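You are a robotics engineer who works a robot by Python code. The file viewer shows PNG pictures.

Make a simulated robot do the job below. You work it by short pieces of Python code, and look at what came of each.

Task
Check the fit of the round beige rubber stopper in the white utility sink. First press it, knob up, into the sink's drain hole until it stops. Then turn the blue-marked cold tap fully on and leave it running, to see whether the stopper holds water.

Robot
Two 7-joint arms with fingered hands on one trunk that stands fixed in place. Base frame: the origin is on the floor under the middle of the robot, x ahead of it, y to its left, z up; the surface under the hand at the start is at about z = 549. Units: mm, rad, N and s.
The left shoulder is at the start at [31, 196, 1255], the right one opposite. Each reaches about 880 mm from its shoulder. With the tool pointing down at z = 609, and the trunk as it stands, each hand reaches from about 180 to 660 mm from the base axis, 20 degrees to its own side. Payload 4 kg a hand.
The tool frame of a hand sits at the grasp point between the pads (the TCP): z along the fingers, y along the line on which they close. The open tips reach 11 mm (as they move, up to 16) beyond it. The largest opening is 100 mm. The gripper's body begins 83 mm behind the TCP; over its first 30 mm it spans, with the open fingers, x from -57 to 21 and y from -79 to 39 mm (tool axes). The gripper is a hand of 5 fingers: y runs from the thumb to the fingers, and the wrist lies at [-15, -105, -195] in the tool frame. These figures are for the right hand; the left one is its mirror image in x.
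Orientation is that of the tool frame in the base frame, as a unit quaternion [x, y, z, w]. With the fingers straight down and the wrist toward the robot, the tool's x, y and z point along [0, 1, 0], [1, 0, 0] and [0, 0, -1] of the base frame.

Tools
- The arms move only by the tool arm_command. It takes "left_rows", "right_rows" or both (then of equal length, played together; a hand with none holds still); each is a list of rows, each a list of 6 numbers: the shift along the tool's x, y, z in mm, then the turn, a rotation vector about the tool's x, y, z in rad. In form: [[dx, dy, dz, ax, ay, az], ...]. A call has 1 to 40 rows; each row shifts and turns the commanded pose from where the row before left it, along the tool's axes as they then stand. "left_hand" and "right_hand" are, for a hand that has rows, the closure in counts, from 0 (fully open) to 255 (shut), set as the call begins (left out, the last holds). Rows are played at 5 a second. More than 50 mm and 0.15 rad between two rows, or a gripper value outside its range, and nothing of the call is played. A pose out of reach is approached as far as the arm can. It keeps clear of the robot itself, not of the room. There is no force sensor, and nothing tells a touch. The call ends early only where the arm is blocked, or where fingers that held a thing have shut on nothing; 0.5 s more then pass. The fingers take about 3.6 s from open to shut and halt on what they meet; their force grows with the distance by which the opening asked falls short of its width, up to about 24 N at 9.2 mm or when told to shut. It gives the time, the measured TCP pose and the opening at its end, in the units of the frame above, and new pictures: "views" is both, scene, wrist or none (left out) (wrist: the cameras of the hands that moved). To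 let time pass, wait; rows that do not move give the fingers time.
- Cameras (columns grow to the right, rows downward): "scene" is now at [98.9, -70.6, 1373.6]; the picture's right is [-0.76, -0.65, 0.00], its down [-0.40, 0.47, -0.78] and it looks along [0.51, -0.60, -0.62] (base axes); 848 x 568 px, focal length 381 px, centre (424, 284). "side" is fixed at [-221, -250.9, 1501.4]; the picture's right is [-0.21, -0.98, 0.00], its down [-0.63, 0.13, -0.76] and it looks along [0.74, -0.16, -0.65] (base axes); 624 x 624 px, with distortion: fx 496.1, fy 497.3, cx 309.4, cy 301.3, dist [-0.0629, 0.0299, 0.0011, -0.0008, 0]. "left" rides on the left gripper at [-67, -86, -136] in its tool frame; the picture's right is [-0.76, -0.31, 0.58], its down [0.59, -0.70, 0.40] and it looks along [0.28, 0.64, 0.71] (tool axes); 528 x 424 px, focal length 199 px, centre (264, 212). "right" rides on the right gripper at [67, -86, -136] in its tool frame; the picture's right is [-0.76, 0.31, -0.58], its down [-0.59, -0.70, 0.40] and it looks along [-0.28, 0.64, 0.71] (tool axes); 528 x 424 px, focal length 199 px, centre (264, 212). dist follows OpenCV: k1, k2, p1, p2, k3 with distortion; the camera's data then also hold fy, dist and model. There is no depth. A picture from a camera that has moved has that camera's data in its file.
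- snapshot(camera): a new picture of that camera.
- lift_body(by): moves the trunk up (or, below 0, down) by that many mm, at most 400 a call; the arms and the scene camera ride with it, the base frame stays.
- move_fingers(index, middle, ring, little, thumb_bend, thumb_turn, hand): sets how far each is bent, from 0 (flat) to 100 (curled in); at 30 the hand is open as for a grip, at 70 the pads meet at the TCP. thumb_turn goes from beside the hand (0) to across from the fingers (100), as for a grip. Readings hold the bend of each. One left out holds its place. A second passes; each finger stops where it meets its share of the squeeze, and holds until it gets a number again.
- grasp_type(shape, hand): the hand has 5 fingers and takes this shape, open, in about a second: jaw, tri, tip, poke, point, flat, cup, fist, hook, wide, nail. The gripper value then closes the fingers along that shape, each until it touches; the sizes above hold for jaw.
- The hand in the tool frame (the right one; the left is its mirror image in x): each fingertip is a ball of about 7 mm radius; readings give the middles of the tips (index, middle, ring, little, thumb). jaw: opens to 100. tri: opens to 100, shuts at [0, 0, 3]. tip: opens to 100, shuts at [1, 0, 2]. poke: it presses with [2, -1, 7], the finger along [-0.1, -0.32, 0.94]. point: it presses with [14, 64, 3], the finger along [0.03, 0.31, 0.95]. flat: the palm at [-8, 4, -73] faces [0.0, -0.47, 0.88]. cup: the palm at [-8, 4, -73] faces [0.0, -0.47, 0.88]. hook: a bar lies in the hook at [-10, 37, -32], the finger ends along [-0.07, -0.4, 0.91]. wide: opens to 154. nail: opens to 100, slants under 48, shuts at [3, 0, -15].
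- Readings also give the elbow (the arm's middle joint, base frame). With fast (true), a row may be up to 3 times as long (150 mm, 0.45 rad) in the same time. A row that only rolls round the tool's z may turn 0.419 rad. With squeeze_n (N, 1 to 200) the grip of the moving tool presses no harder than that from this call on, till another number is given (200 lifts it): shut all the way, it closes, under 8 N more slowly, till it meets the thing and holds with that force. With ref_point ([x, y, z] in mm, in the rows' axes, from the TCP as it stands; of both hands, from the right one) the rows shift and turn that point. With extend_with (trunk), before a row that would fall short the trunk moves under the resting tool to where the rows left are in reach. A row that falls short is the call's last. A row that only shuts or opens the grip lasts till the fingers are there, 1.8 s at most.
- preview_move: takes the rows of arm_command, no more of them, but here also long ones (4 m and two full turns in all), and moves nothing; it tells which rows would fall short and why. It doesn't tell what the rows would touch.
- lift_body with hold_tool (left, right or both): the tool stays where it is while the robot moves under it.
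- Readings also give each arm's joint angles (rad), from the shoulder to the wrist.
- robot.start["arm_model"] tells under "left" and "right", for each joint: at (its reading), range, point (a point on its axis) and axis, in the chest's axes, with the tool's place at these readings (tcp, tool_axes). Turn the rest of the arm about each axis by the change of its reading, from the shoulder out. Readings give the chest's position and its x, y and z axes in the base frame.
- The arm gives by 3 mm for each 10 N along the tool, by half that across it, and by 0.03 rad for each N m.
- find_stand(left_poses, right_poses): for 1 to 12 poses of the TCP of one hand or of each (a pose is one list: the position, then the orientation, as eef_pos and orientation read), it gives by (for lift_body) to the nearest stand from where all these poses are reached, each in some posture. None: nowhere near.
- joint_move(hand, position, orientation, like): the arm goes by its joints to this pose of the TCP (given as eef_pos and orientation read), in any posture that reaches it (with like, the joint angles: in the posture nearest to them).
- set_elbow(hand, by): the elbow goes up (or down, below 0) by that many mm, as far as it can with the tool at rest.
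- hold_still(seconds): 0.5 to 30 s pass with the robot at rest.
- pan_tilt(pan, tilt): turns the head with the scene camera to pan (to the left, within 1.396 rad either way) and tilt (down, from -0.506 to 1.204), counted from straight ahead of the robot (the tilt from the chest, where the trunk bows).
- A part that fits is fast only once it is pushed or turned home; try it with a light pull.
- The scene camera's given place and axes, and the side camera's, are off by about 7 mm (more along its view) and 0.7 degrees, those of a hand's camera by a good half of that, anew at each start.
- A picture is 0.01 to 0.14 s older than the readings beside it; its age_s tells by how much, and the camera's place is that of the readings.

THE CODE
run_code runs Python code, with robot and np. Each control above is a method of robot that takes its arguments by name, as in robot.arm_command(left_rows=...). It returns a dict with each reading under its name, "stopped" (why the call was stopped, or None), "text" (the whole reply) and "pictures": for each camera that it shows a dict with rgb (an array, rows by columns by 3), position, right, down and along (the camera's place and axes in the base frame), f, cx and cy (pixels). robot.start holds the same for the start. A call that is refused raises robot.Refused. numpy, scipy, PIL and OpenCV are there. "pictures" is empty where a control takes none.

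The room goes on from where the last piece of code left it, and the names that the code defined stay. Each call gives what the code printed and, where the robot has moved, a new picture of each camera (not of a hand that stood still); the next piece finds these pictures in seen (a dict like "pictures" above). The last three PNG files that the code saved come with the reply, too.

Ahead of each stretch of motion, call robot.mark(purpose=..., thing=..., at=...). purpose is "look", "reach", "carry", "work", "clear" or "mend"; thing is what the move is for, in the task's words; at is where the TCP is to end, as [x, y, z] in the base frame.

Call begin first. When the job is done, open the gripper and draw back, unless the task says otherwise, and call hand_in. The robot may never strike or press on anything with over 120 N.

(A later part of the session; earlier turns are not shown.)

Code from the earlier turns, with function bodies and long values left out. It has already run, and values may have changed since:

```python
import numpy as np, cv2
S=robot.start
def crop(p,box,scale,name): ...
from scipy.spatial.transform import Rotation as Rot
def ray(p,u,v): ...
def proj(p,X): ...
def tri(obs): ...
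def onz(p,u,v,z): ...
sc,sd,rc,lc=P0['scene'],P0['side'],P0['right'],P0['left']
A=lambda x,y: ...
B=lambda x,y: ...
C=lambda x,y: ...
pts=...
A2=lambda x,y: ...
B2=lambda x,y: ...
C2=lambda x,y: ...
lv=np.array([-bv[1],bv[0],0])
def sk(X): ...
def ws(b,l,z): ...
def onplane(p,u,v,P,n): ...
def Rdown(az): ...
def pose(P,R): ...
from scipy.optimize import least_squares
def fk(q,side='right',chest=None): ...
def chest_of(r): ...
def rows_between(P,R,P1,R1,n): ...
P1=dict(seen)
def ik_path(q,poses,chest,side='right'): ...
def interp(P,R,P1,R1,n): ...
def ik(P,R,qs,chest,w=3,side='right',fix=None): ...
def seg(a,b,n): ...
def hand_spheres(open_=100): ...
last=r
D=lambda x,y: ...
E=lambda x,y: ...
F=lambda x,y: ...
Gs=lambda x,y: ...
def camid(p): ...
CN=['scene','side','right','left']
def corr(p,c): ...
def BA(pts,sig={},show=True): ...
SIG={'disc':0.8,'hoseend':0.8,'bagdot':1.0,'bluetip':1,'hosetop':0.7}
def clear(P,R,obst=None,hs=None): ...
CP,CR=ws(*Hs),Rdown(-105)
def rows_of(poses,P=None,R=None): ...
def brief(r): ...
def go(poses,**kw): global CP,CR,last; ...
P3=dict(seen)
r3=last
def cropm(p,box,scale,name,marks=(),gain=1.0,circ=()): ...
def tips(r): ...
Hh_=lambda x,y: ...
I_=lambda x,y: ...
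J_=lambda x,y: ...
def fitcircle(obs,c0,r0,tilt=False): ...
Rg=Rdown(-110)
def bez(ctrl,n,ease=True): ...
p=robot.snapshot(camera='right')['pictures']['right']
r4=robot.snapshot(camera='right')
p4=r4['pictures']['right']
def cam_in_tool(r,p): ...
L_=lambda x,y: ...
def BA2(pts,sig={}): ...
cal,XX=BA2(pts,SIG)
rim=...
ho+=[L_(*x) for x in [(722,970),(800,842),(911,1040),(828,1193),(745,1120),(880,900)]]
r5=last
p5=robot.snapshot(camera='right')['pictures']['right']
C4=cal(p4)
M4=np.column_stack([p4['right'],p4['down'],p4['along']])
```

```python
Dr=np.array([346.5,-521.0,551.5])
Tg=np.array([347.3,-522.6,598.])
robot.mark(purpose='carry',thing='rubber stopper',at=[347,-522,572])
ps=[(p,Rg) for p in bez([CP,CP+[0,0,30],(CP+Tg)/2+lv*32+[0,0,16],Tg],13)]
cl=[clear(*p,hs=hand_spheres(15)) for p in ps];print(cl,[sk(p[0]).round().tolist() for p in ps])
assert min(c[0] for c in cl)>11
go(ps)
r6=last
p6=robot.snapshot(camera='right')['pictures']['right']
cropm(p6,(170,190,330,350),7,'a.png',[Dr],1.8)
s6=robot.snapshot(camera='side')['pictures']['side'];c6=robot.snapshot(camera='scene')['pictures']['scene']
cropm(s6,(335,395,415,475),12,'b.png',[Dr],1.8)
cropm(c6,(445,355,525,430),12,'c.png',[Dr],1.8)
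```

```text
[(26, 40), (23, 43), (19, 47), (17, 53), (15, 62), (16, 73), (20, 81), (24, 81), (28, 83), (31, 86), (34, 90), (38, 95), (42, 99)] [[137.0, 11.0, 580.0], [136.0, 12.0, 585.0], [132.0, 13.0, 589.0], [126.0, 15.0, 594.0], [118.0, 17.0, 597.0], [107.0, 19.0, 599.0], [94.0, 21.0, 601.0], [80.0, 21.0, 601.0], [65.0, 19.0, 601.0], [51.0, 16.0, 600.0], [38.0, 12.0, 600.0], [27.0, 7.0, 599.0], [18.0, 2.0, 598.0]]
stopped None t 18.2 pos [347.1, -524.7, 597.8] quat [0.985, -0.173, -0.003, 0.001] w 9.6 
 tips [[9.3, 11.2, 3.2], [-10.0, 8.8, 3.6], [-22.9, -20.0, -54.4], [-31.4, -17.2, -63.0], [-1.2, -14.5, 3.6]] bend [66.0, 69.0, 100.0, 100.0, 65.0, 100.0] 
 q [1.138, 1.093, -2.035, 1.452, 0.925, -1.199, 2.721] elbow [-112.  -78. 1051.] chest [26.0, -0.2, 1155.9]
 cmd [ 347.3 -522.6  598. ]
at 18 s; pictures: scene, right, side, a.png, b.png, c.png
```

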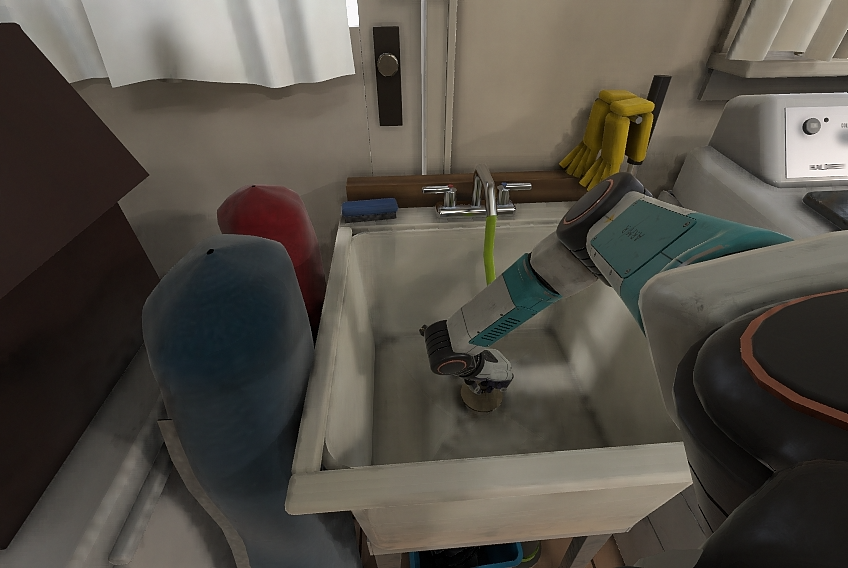

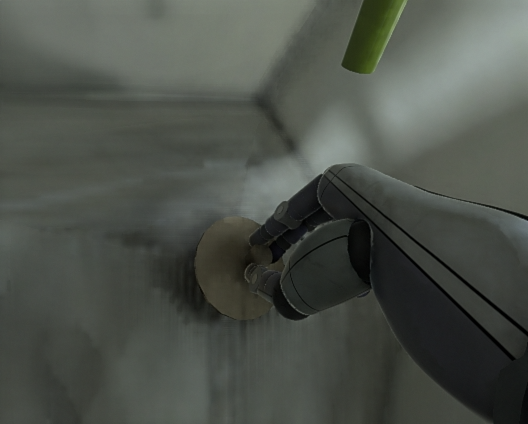

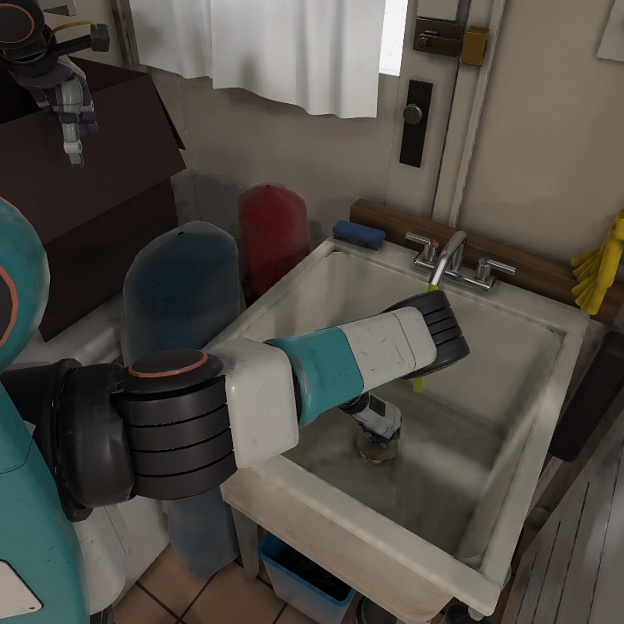

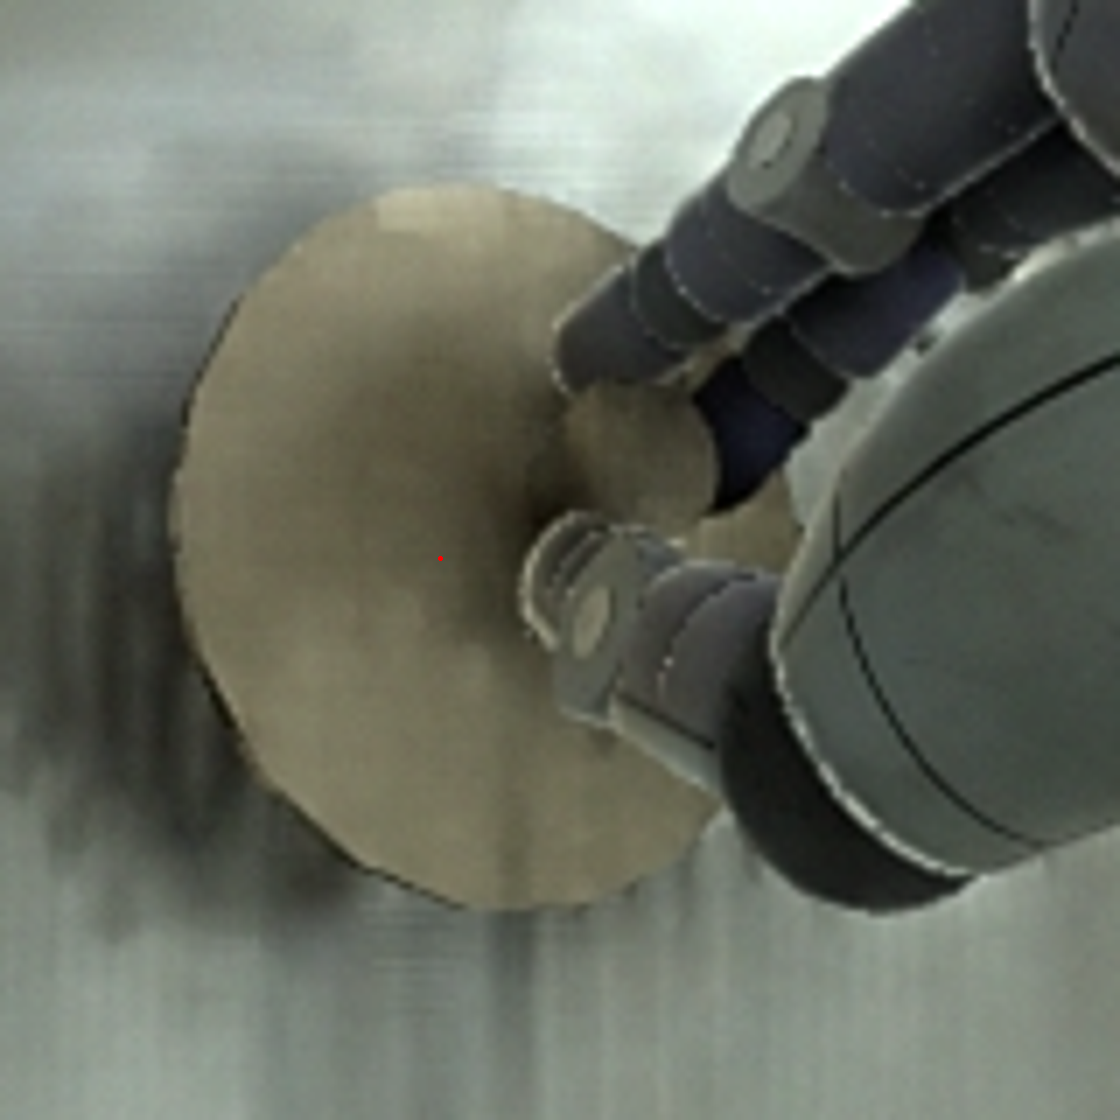

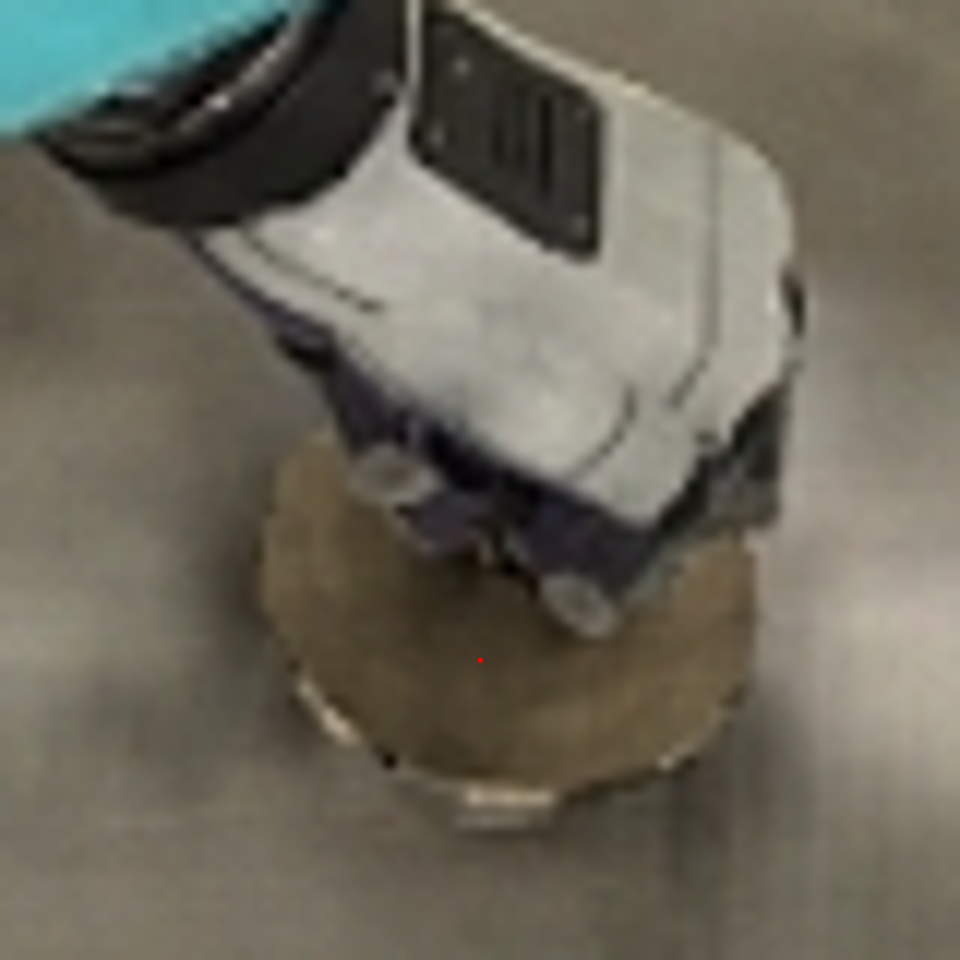

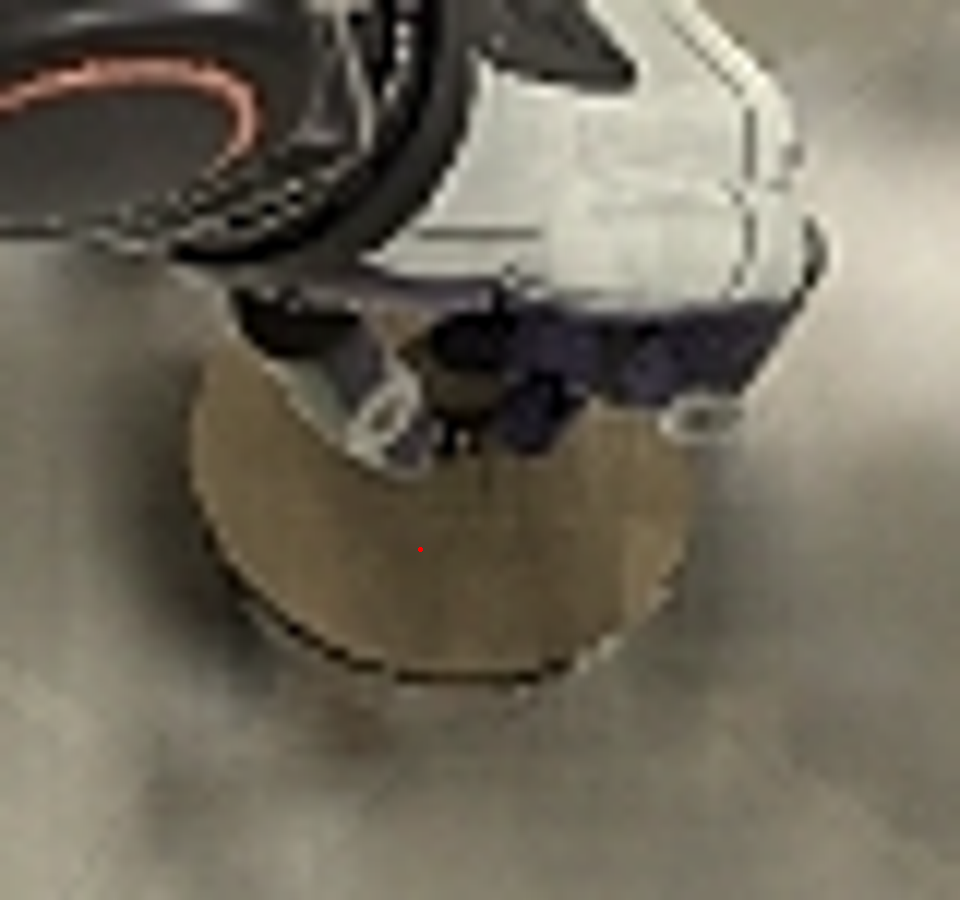

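```python
Sd=lambda x,y:(s6,335+x/12,395+y/12);Sc=lambda x,y:(c6,445+x/12,355+y/12);Hd=lambda x,y:(p6,170+x/7,190+y/7)
o1=[Sd(*x) for x in [(300,448),(262,560),(297,670),(390,752),(505,785),(660,755),(735,695),(760,600)]]
o2=[Sc(*x) for x in [(215,355),(189,440),(215,535),(300,622),(420,672),(520,674),(660,598),(700,490)]]
o3=[Hd(*x) for x in [(180,500),(240,305),(340,215),(460,185),(610,225),(215,675),(300,815),(420,890),(520,910),(640,882),(715,818)]]
print('all',fitcircle(o1+o2+o3,[346,-522,575],45),fitcircle(o1+o2+o3,[346,-522,575],45,True))
def fitxy(obs,z):
    Pn=np.array([onz(cal(p),u,v,z)[:2] for p,u,v in obs])
    return least_squares(lambda x:np.linalg.norm(Pn-x[:2],axis=1)-x[2],[346,-521,44]).x
for o in (o1,o2,o3): print(fitxy(o,575.8))
print('drain per cam',[(camid(p),onz(cal(p),u,v,551.5).round(1)) for p,u,v in pts['drain']])
print('rim0 side',fitxy([B(*x) for x in [(170,895),(245,835),(339,915),(262,973)]],554.4))
print(cam_in_tool(r6,p6),cam_in_tool(r5,p5))
# image shift of scene camera relative to earlier scene pictures (static patch)
def shift(pa,pb,box):
    g=lambda p:cv2.cvtColor(p['rgb'],cv2.COLOR_RGB2GRAY).astype(np.float32)[box[1]:box[3],box[0]:box[2]]
    a,b=g(pa),g(pb);w=np.eye(2,3,dtype=np.float32)
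    return cv2.findTransformECC(a,b,w,cv2.MOTION_TRANSLATION)[1][:,2]
print(shift(P3['scene'],c6,(410,160,540,225)),proj(cal(c6),XX['blue'])-proj(cal(P3['scene']),XX['blue']))
```

```text
all (array([ 346.888, -522.593,  576.482,   44.133]), np.float64(1.1975220735605097)) (array([ 346.63 , -522.946,  576.025,   44.344,    0.032,   -0.025]), np.float64(0.914071768014878))
[ 349.106 -525.219   44.93 ]
[ 346.742 -525.097   45.402]
[ 346.709 -522.472   44.201]
drain per cam [('scene', array([ 346.3, -520.5,  551.5])), ('side', array([ 346.7, -520.7,  551.5])), ('right', array([ 346.4, -520.7,  551.5])), ('scene', array([ 346.3, -520.1,  551.5])), ('right', array([ 346.8, -521.2,  551.5])), ('right', array([ 346.7, -521.1,  551.5])), ('right', array([ 347.2, -520.8,  551.5])), ('right', array([ 346.5, -521. ,  551.5]))]
rim0 side [ 436.333 -601.925   44.149]
(array([  66.225,  -85.988, -134.13 ]), array([-0.284,  0.64 ,  0.714])) (array([  65.79 ,  -86.139, -135.588]), array([-0.284,  0.643,  0.711]))
[ 0.173 -0.577] [ 0.246 -0.479]
at 18 s; pictures: none, as the robot has not moved
```

```python
Tg=np.array([346.7,-520.6,579.5])
ps=[(p,Rg) for p in bez([CP,Tg+[0,0,9],Tg],5)]
go(ps)
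def three():
    return [robot.snapshot(camera=c)['pictures'][c] for c in ('right','side','scene')]
def ring(c,r,n=24): return [np.array(c)+r*np.array([np.cos(a),np.sin(a),0]) for a in np.linspace(0,2*np.pi,n,endpoint=False)]
def showdrain(z):
    p,s,c=three();m=ring([346.5,-520.8,z],44.5)
    cropm(p,(170,190,330,350),6,'a.png',m,1.8);cropm(s,(340,415,410,480),14,'b.png',m,1.8);cropm(c,(450,370,515,430),14,'c.png',m,1.8)
    return p,s,c
p7,s7,c7=showdrain(last['right_eef_pos'][2]-22)
```

```text
stopped None t 19.4 pos [348.1, -521.7, 578.0] quat [0.985, -0.173, -0.002, 0.0] w 10.9 
 tips [[9.1, 10.5, 3.3], [-8.9, 7.8, 2.7], [-22.9, -20.0, -54.4], [-31.4, -17.2, -63.0], [-1.2, -14.5, 3.6]] bend [68.0, 70.0, 100.0, 100.0, 65.0, 100.0] 
 q [1.119, 1.042, -2.068, 1.393, 0.941, -1.155, 2.742] elbow [-110.  -67. 1040.] chest [25.8, -0.3, 1156.2]
 cmd [ 346.7 -520.6  579.5]
at 19 s; pictures: scene, right, side, a.png, b.png, c.png
```

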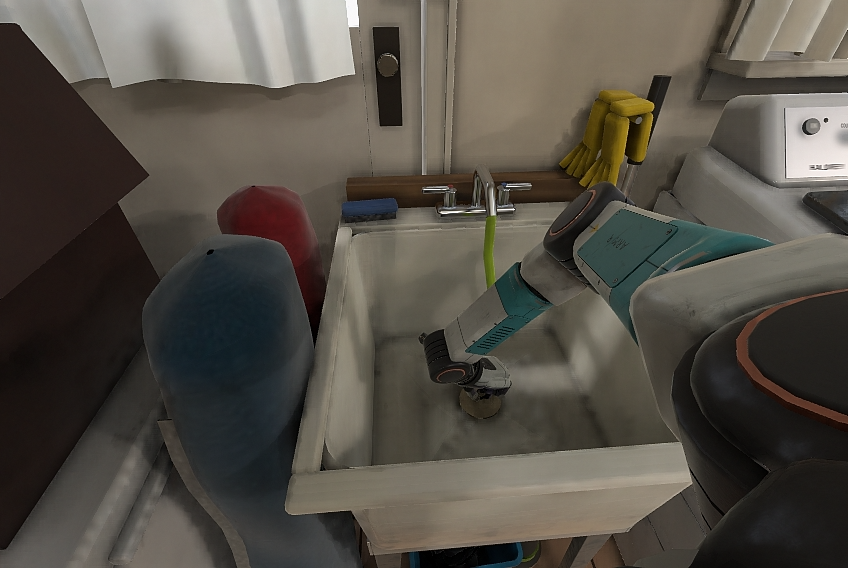

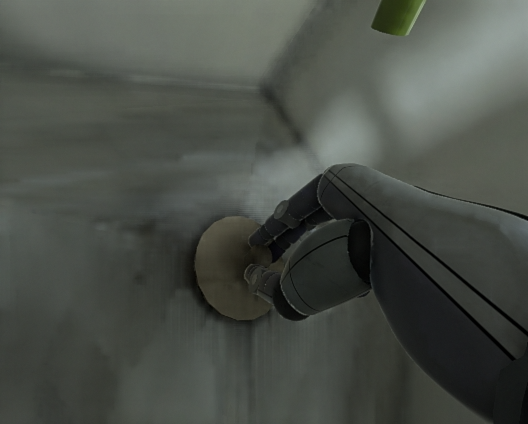

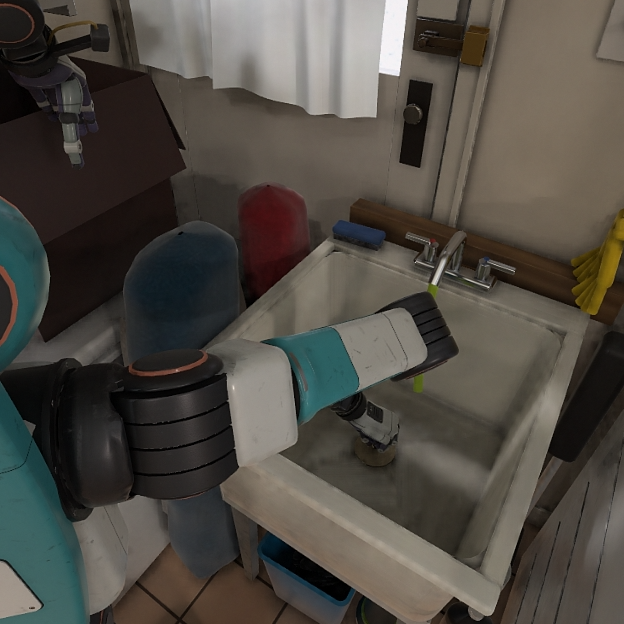

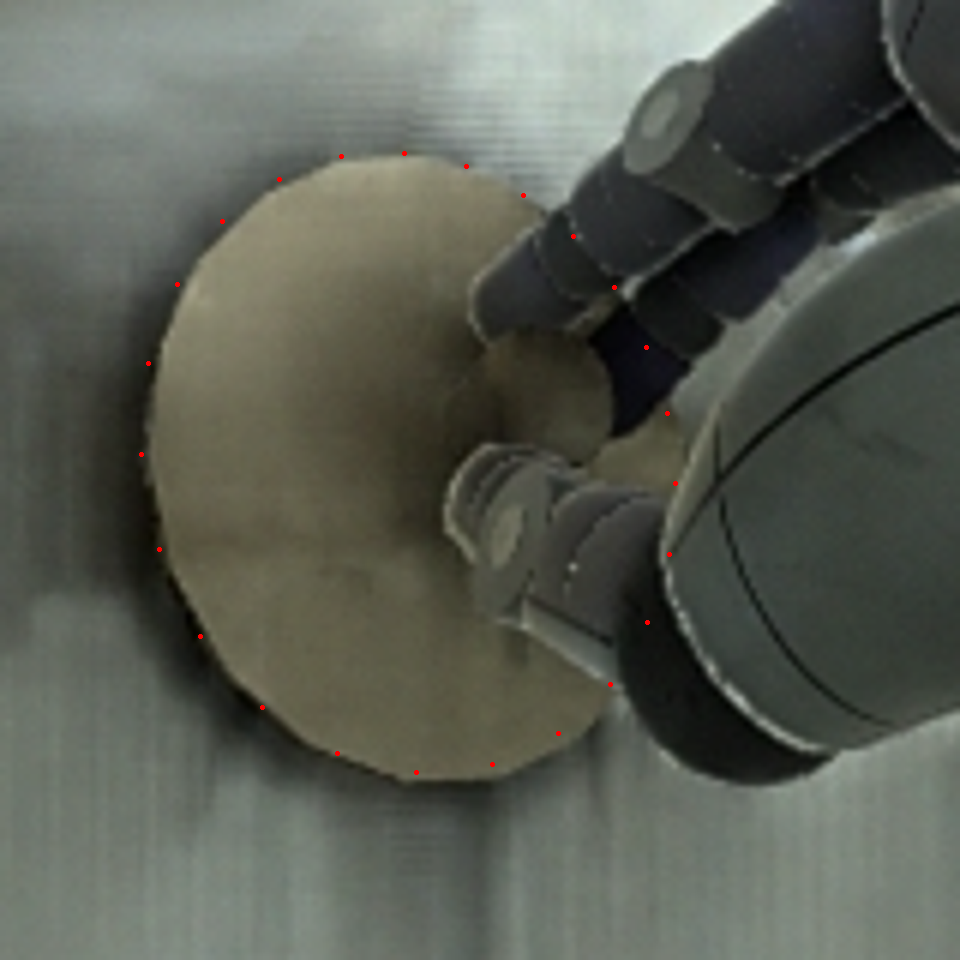

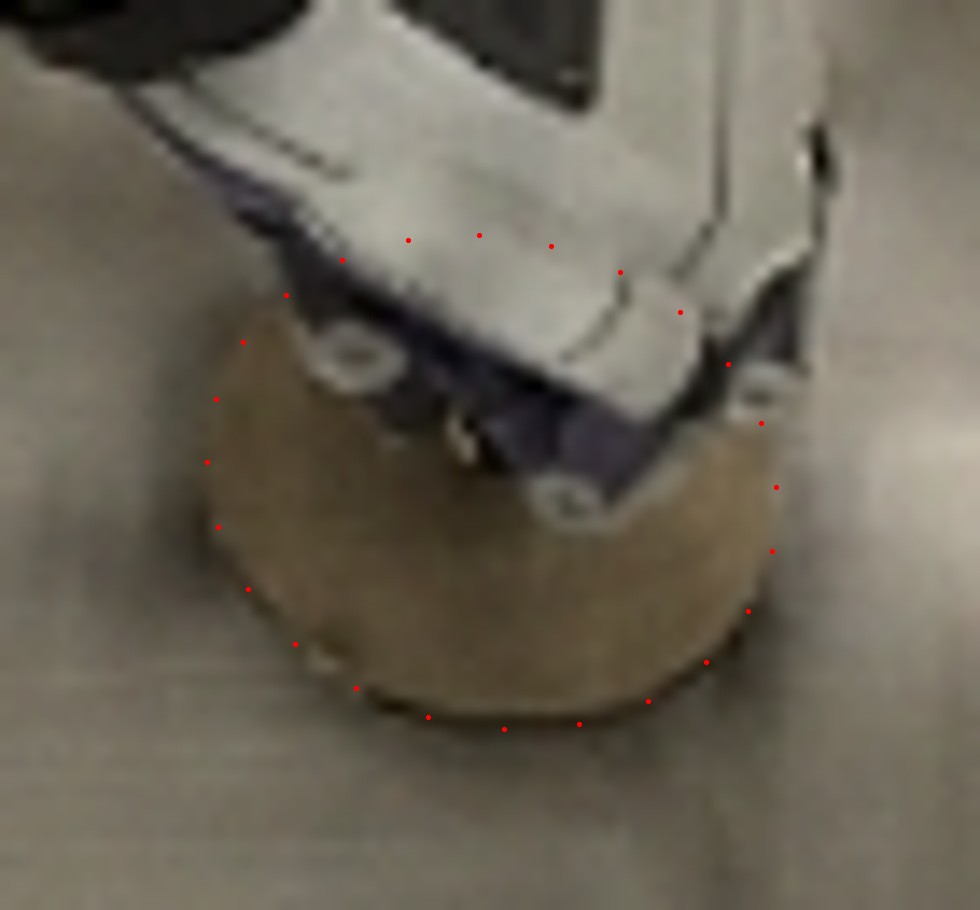

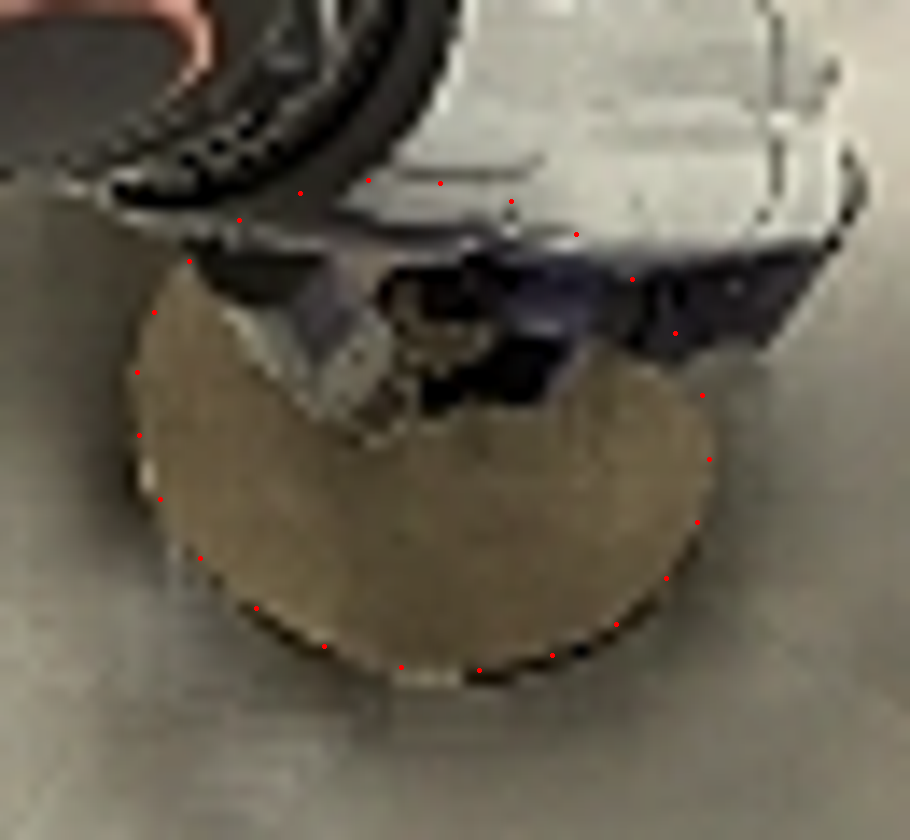

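```python
robot.mark(purpose='work',thing='rubber stopper',at=[346.5,-520.8,572])
go(interp(CP,Rg,np.array([346.3,-520.6,569.5]),Rg,6)+[(np.array([346.3,-520.6,569.5]),Rg)])
r8=last
p8,s8,c8=showdrain(554.4)
```

```text
stopped None t 21.0 pos [346.2, -521.9, 577.1] quat [0.985, -0.174, 0.0, 0.0] w 11.3 
 tips [[8.6, 9.5, 1.8], [-8.7, 6.3, 2.9], [-22.9, -20.0, -54.4], [-31.4, -17.2, -63.0], [-1.5, -13.5, 1.7]] bend [69.0, 70.0, 100.0, 100.0, 65.0, 100.0] 
 q [1.107, 1.033, -2.061, 1.377, 0.939, -1.148, 2.744] elbow [-110.  -68. 1036.] chest [24.3, 1.8, 1154.8]
 cmd [ 346.3 -520.6  569.5]
at 21 s; pictures: scene, right, side, a.png, b.png, c.png
```

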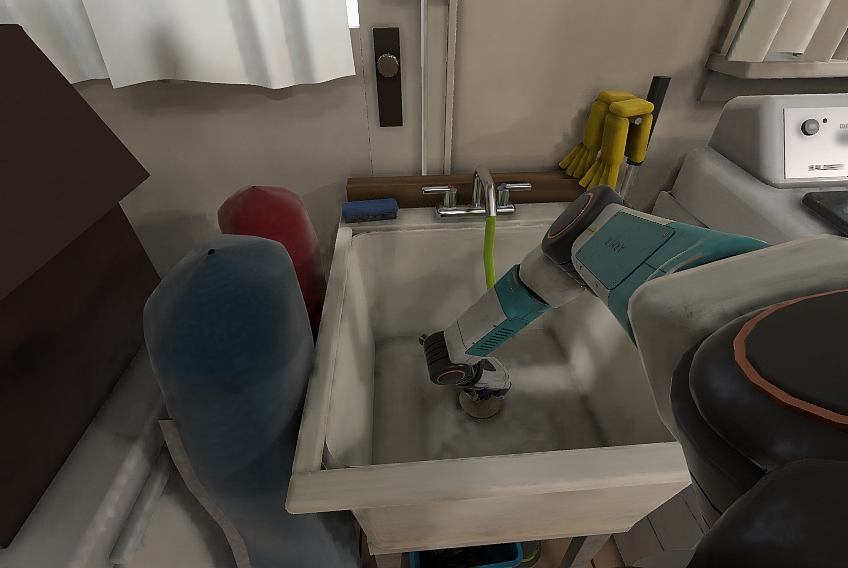

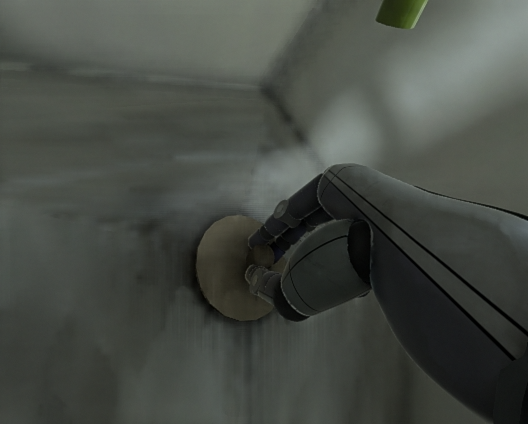

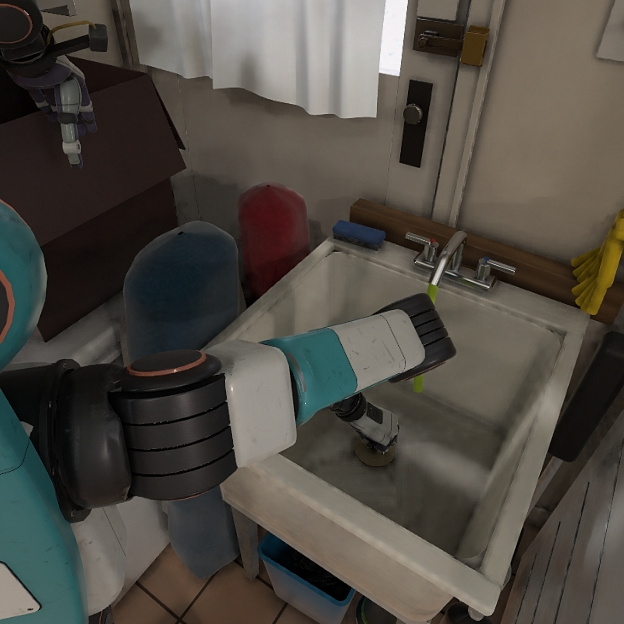

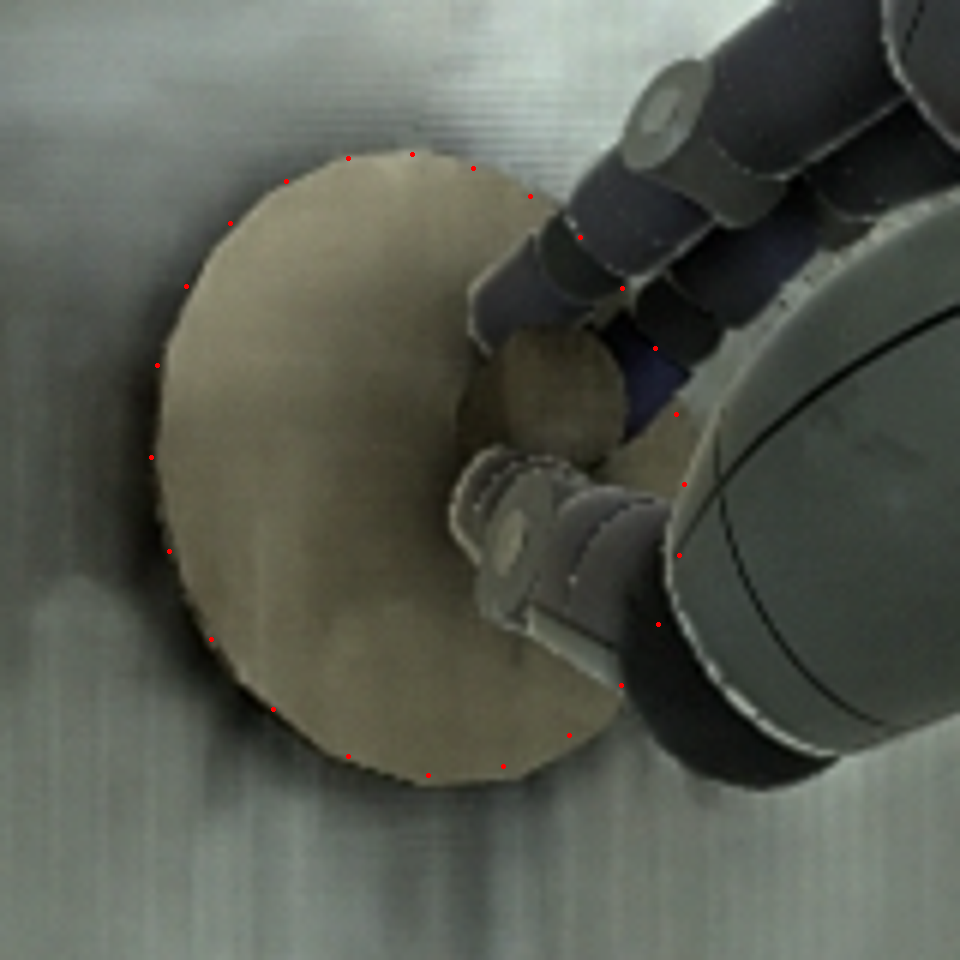

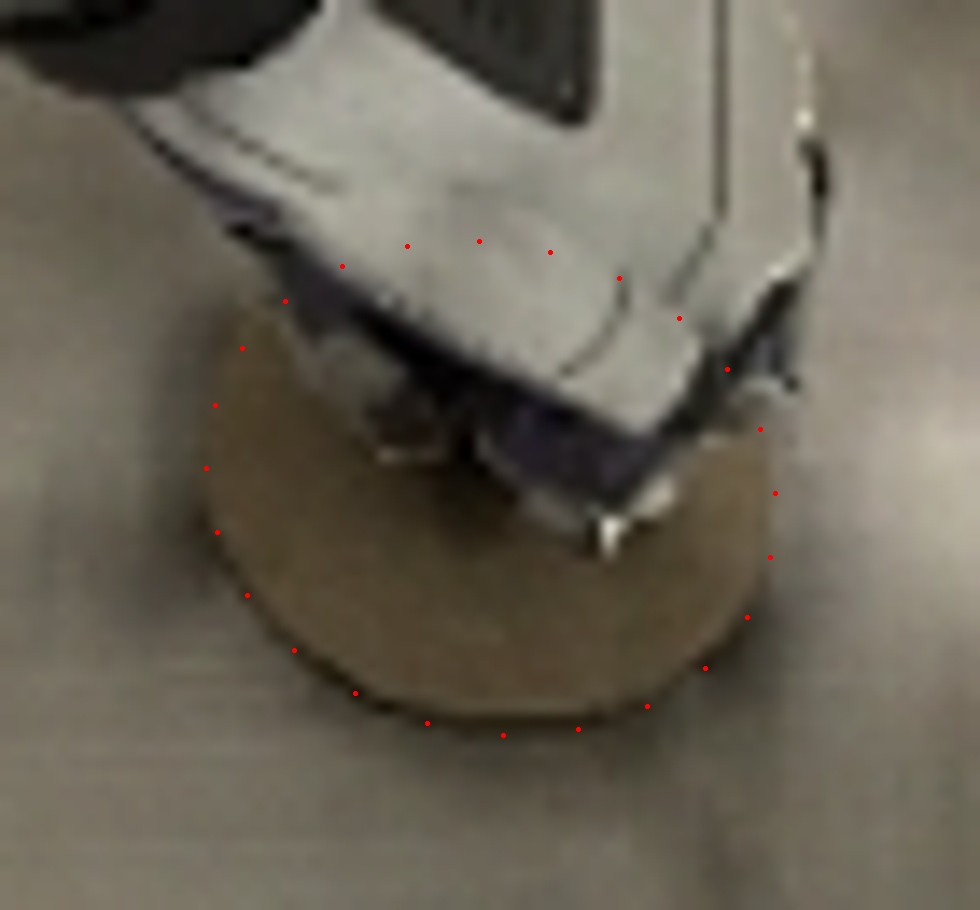

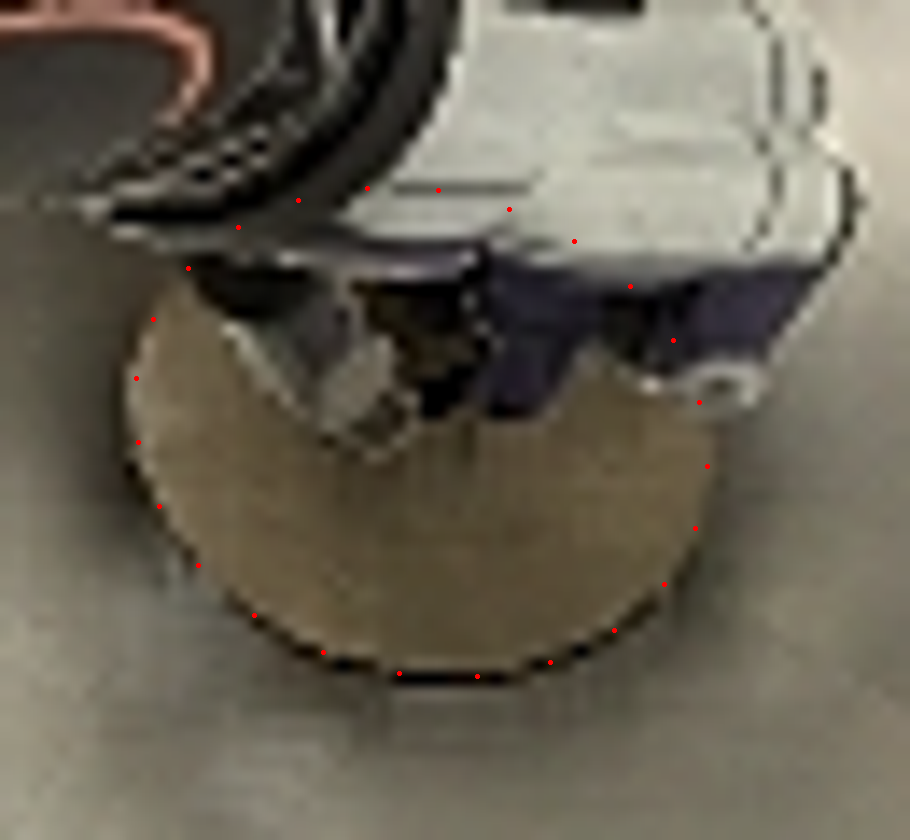

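```python
Tg=np.array([346.3,-520.6,563.0])
go(interp(CP,Rg,Tg,Rg,5)+[(Tg,Rg)]*2,squeeze_n=24)
r9=last
p9,s9,c9=showdrain(554.4)
```

```text
stopped None t 22.5 pos [347.0, -519.3, 571.8] quat [0.985, -0.174, 0.002, 0.0] w 6.2 
 tips [[9.0, 12.7, 2.4], [-7.3, -1.2, -0.9], [-22.9, -20.0, -54.4], [-31.4, -17.2, -63.0], [-0.1, -10.5, 0.8]] bend [66.0, 74.0, 100.0, 100.0, 65.0, 100.0] 
 q [1.093, 1.023, -2.059, 1.363, 0.932, -1.138, 2.752] elbow [-115.  -64. 1036.] chest [23.9, 2.2, 1154.8]
 cmd [ 346.3 -520.6  563. ]
at 23 s; pictures: scene, right, side, a.png, b.png, c.png
```

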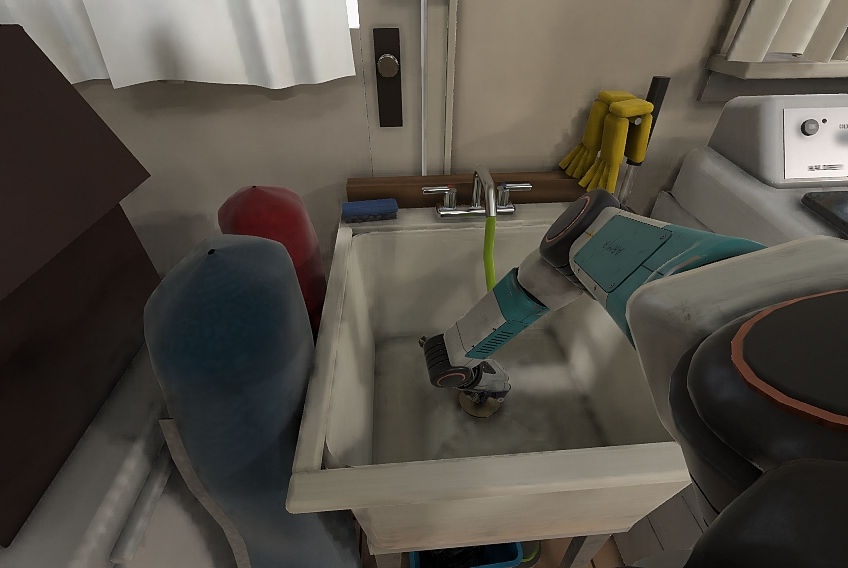

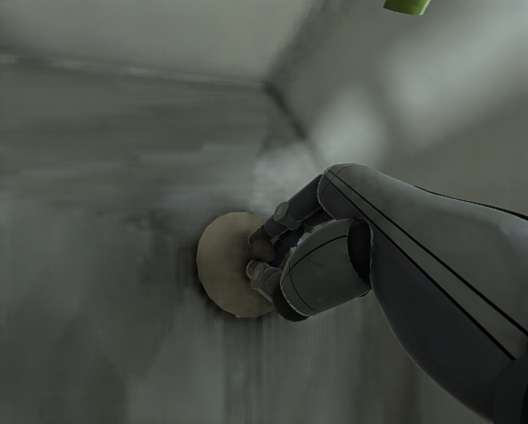

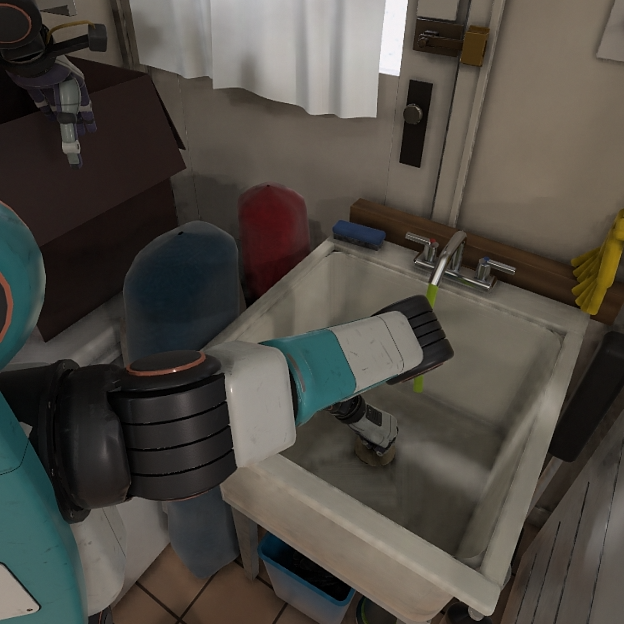

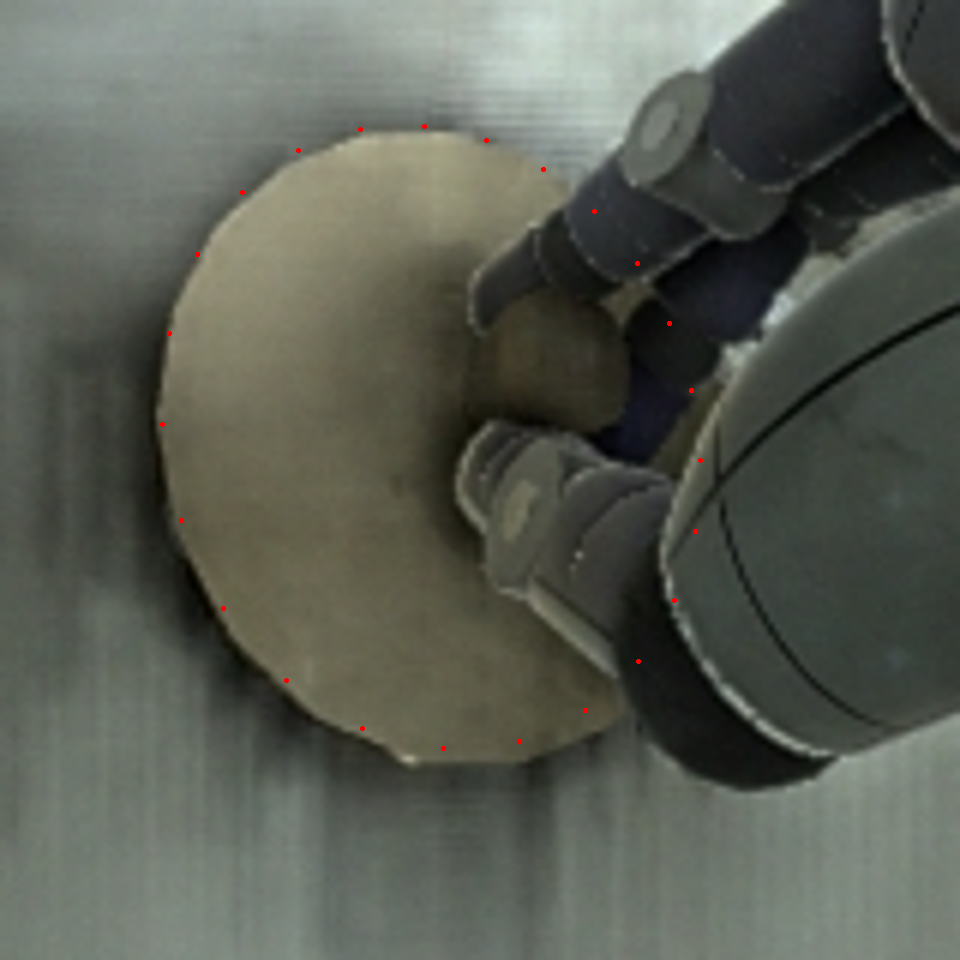

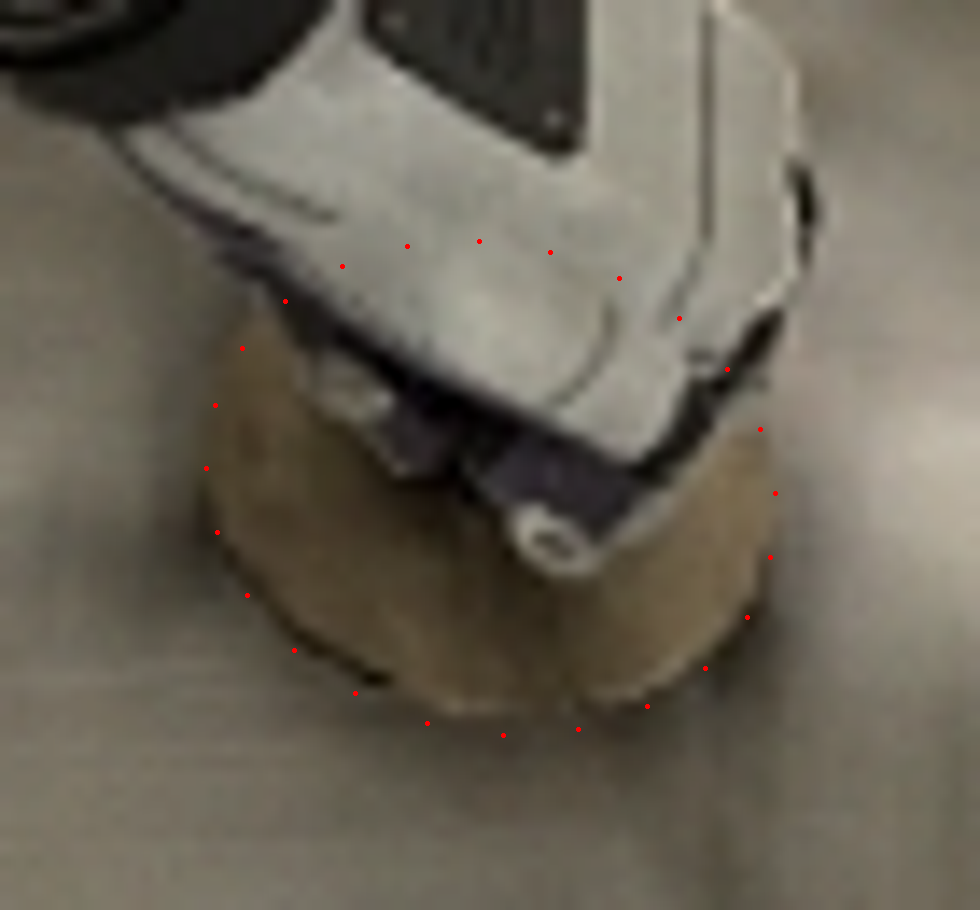

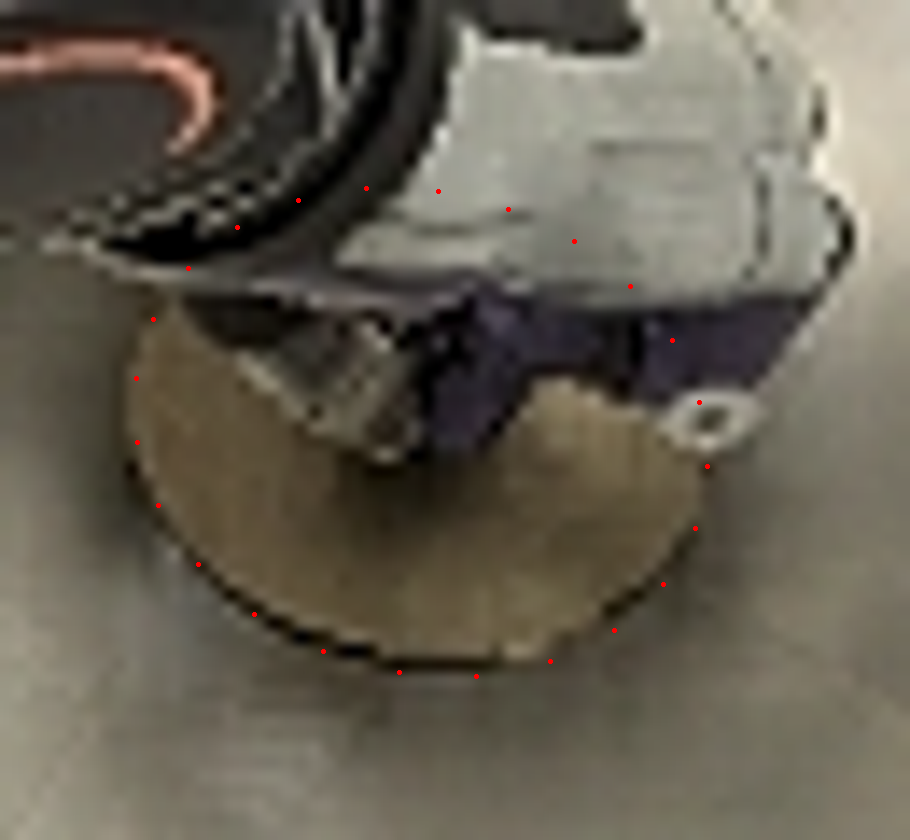

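```python
from scipy.ndimage import map_coordinates,gaussian_filter
def avg(cam,n=6):
    ps_=[robot.snapshot(camera=cam)['pictures'][cam] for _ in range(n)]
    p=dict(ps_[-1]);p['rgb']=np.mean([x['rgb'] for x in ps_],0);return p
def edges(p,c,r0=44.5,span=6):
    a=p['rgb'].astype(float);ch_=(a[...,0]-a[...,2])/(a.sum(2)/3+20);pc=cal(p);out=[]
    for ang_ in np.linspace(0,2*np.pi,60,endpoint=False):
        d=np.array([np.cos(ang_),np.sin(ang_),0]);rs=np.linspace(r0-span*1.5,r0+span*1.5,61)
        uv=np.array([proj(pc,c+d*r_) for r_ in rs]);v=map_coordinates(ch_,[uv[:,1]-.5,uv[:,0]-.5],order=1)
        i_,o_=v[:10].mean(),v[-10:].mean();out.append((i_,o_,v,uv))
    hi=np.percentile([o[0] for o in out],75);lo=np.median([o[1] for o in out]);res=[]
    for i_,o_,v,uv in out:
        if i_>lo+0.75*(hi-lo) and abs(o_-lo)<0.25*(hi-lo):
            m=(i_+o_)/2;k=np.argmax(v<m)
            if k>0: t=(v[k-1]-m)/(v[k-1]-v[k]);res.append((p,*(uv[k-1]+t*(uv[k]-uv[k-1]))))
    return res
def fitxy(obs,z,r=None):
    Pn=np.array([onz(cal(p),u,v,z)[:2] for p,u,v in obs]);c=Pn.mean(0)
    return least_squares(lambda x:np.linalg.norm(Pn-x[:2],axis=1)-(r or x[2]),[*c,44],loss='soft_l1',f_scale=.5).x.round(1),len(Pn)
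c0=np.array([436.5,-601,554.4])
for nm,p in (('side',sd),('scene',P1['scene']),('hand3',P3['right']),('hand4',p4),('hand5',p5)): print('start',nm,fitxy(edges(p,c0),554.4))
p9a,s9a,c9a=avg('right'),avg('side'),avg('scene')
c1=np.array([346.5,-521,557.])
for k,tr in (('7',(p7,s7,c7)),('8',(p8,s8,c8)),('9',(p9a,s9a,c9a))):
    E_=[edges(p,c1) for p in tr]
    print(k,[(camid(p),fitxy(e,557.)) for p,e in zip(tr,E_)])
    print('   ',fitcircle(sum(E_,[]),c1,44.5),fitcircle(sum(E_,[]),c1,44.5,True))
cropm(p5,(280,315,360,424),10,'a.png',gain=1.6)
cropm(p9a,(170,190,330,350),6,'b.png',gain=2)
```

```text
start side (array([ 435.9, -601.2,   45.5]), 56)
start scene (array([ 435.9, -599.7,   45.7]), 49)
start hand3 (array([ 437.1, -601. ,   44.8]), 59)
start hand4 (array([ 436.3, -600.6,   44.8]), 39)
start hand5 (array([ 435.5, -598.9,   45. ]), 40)
7 [('right', (array([ 346.3, -519.3,   44.8]), 34)), ('side', (array([ 345.1, -520. ,   45.1]), 33)), ('scene', (array([ 346.7, -520.2,   46.5]), 34))]
    (array([ 345.882, -519.663,  556.208,   45.117]), np.float64(1.5552576639137337)) (array([ 345.842, -519.736,  556.165,   45.211,    0.003,   -0.011]), np.float64(1.5469965289091883))
8 [('right', (array([ 347. , -519.4,   45. ]), 35)), ('side', (array([ 345.4, -519.4,   44.9]), 31)), ('scene', (array([ 343.8, -519.5,   44.3]), 29))]
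    (array([ 346.181, -519.88 ,  555.972,   45.255]), np.float64(1.9319781738462785)) (array([ 346.053, -520.067,  555.379,   45.237,    0.026,    0.004]), np.float64(1.8677948612658921))
9 [('right', (array([ 347.5, -518.2,   44.7]), 35)), ('side', (array([ 347.8, -520.5,   45.3]), 30)), ('scene', (array([ 347.5, -520.2,   46. ]), 28))]
    (array([ 347.18 , -518.609,  556.779,   44.842]), np.float64(2.590693012519637)) (array([ 347.034, -519.046,  555.999,   45.086,    0.035,   -0.024]), np.float64(2.8420086116393564))
at 23 s; pictures: a.png, b.png
```

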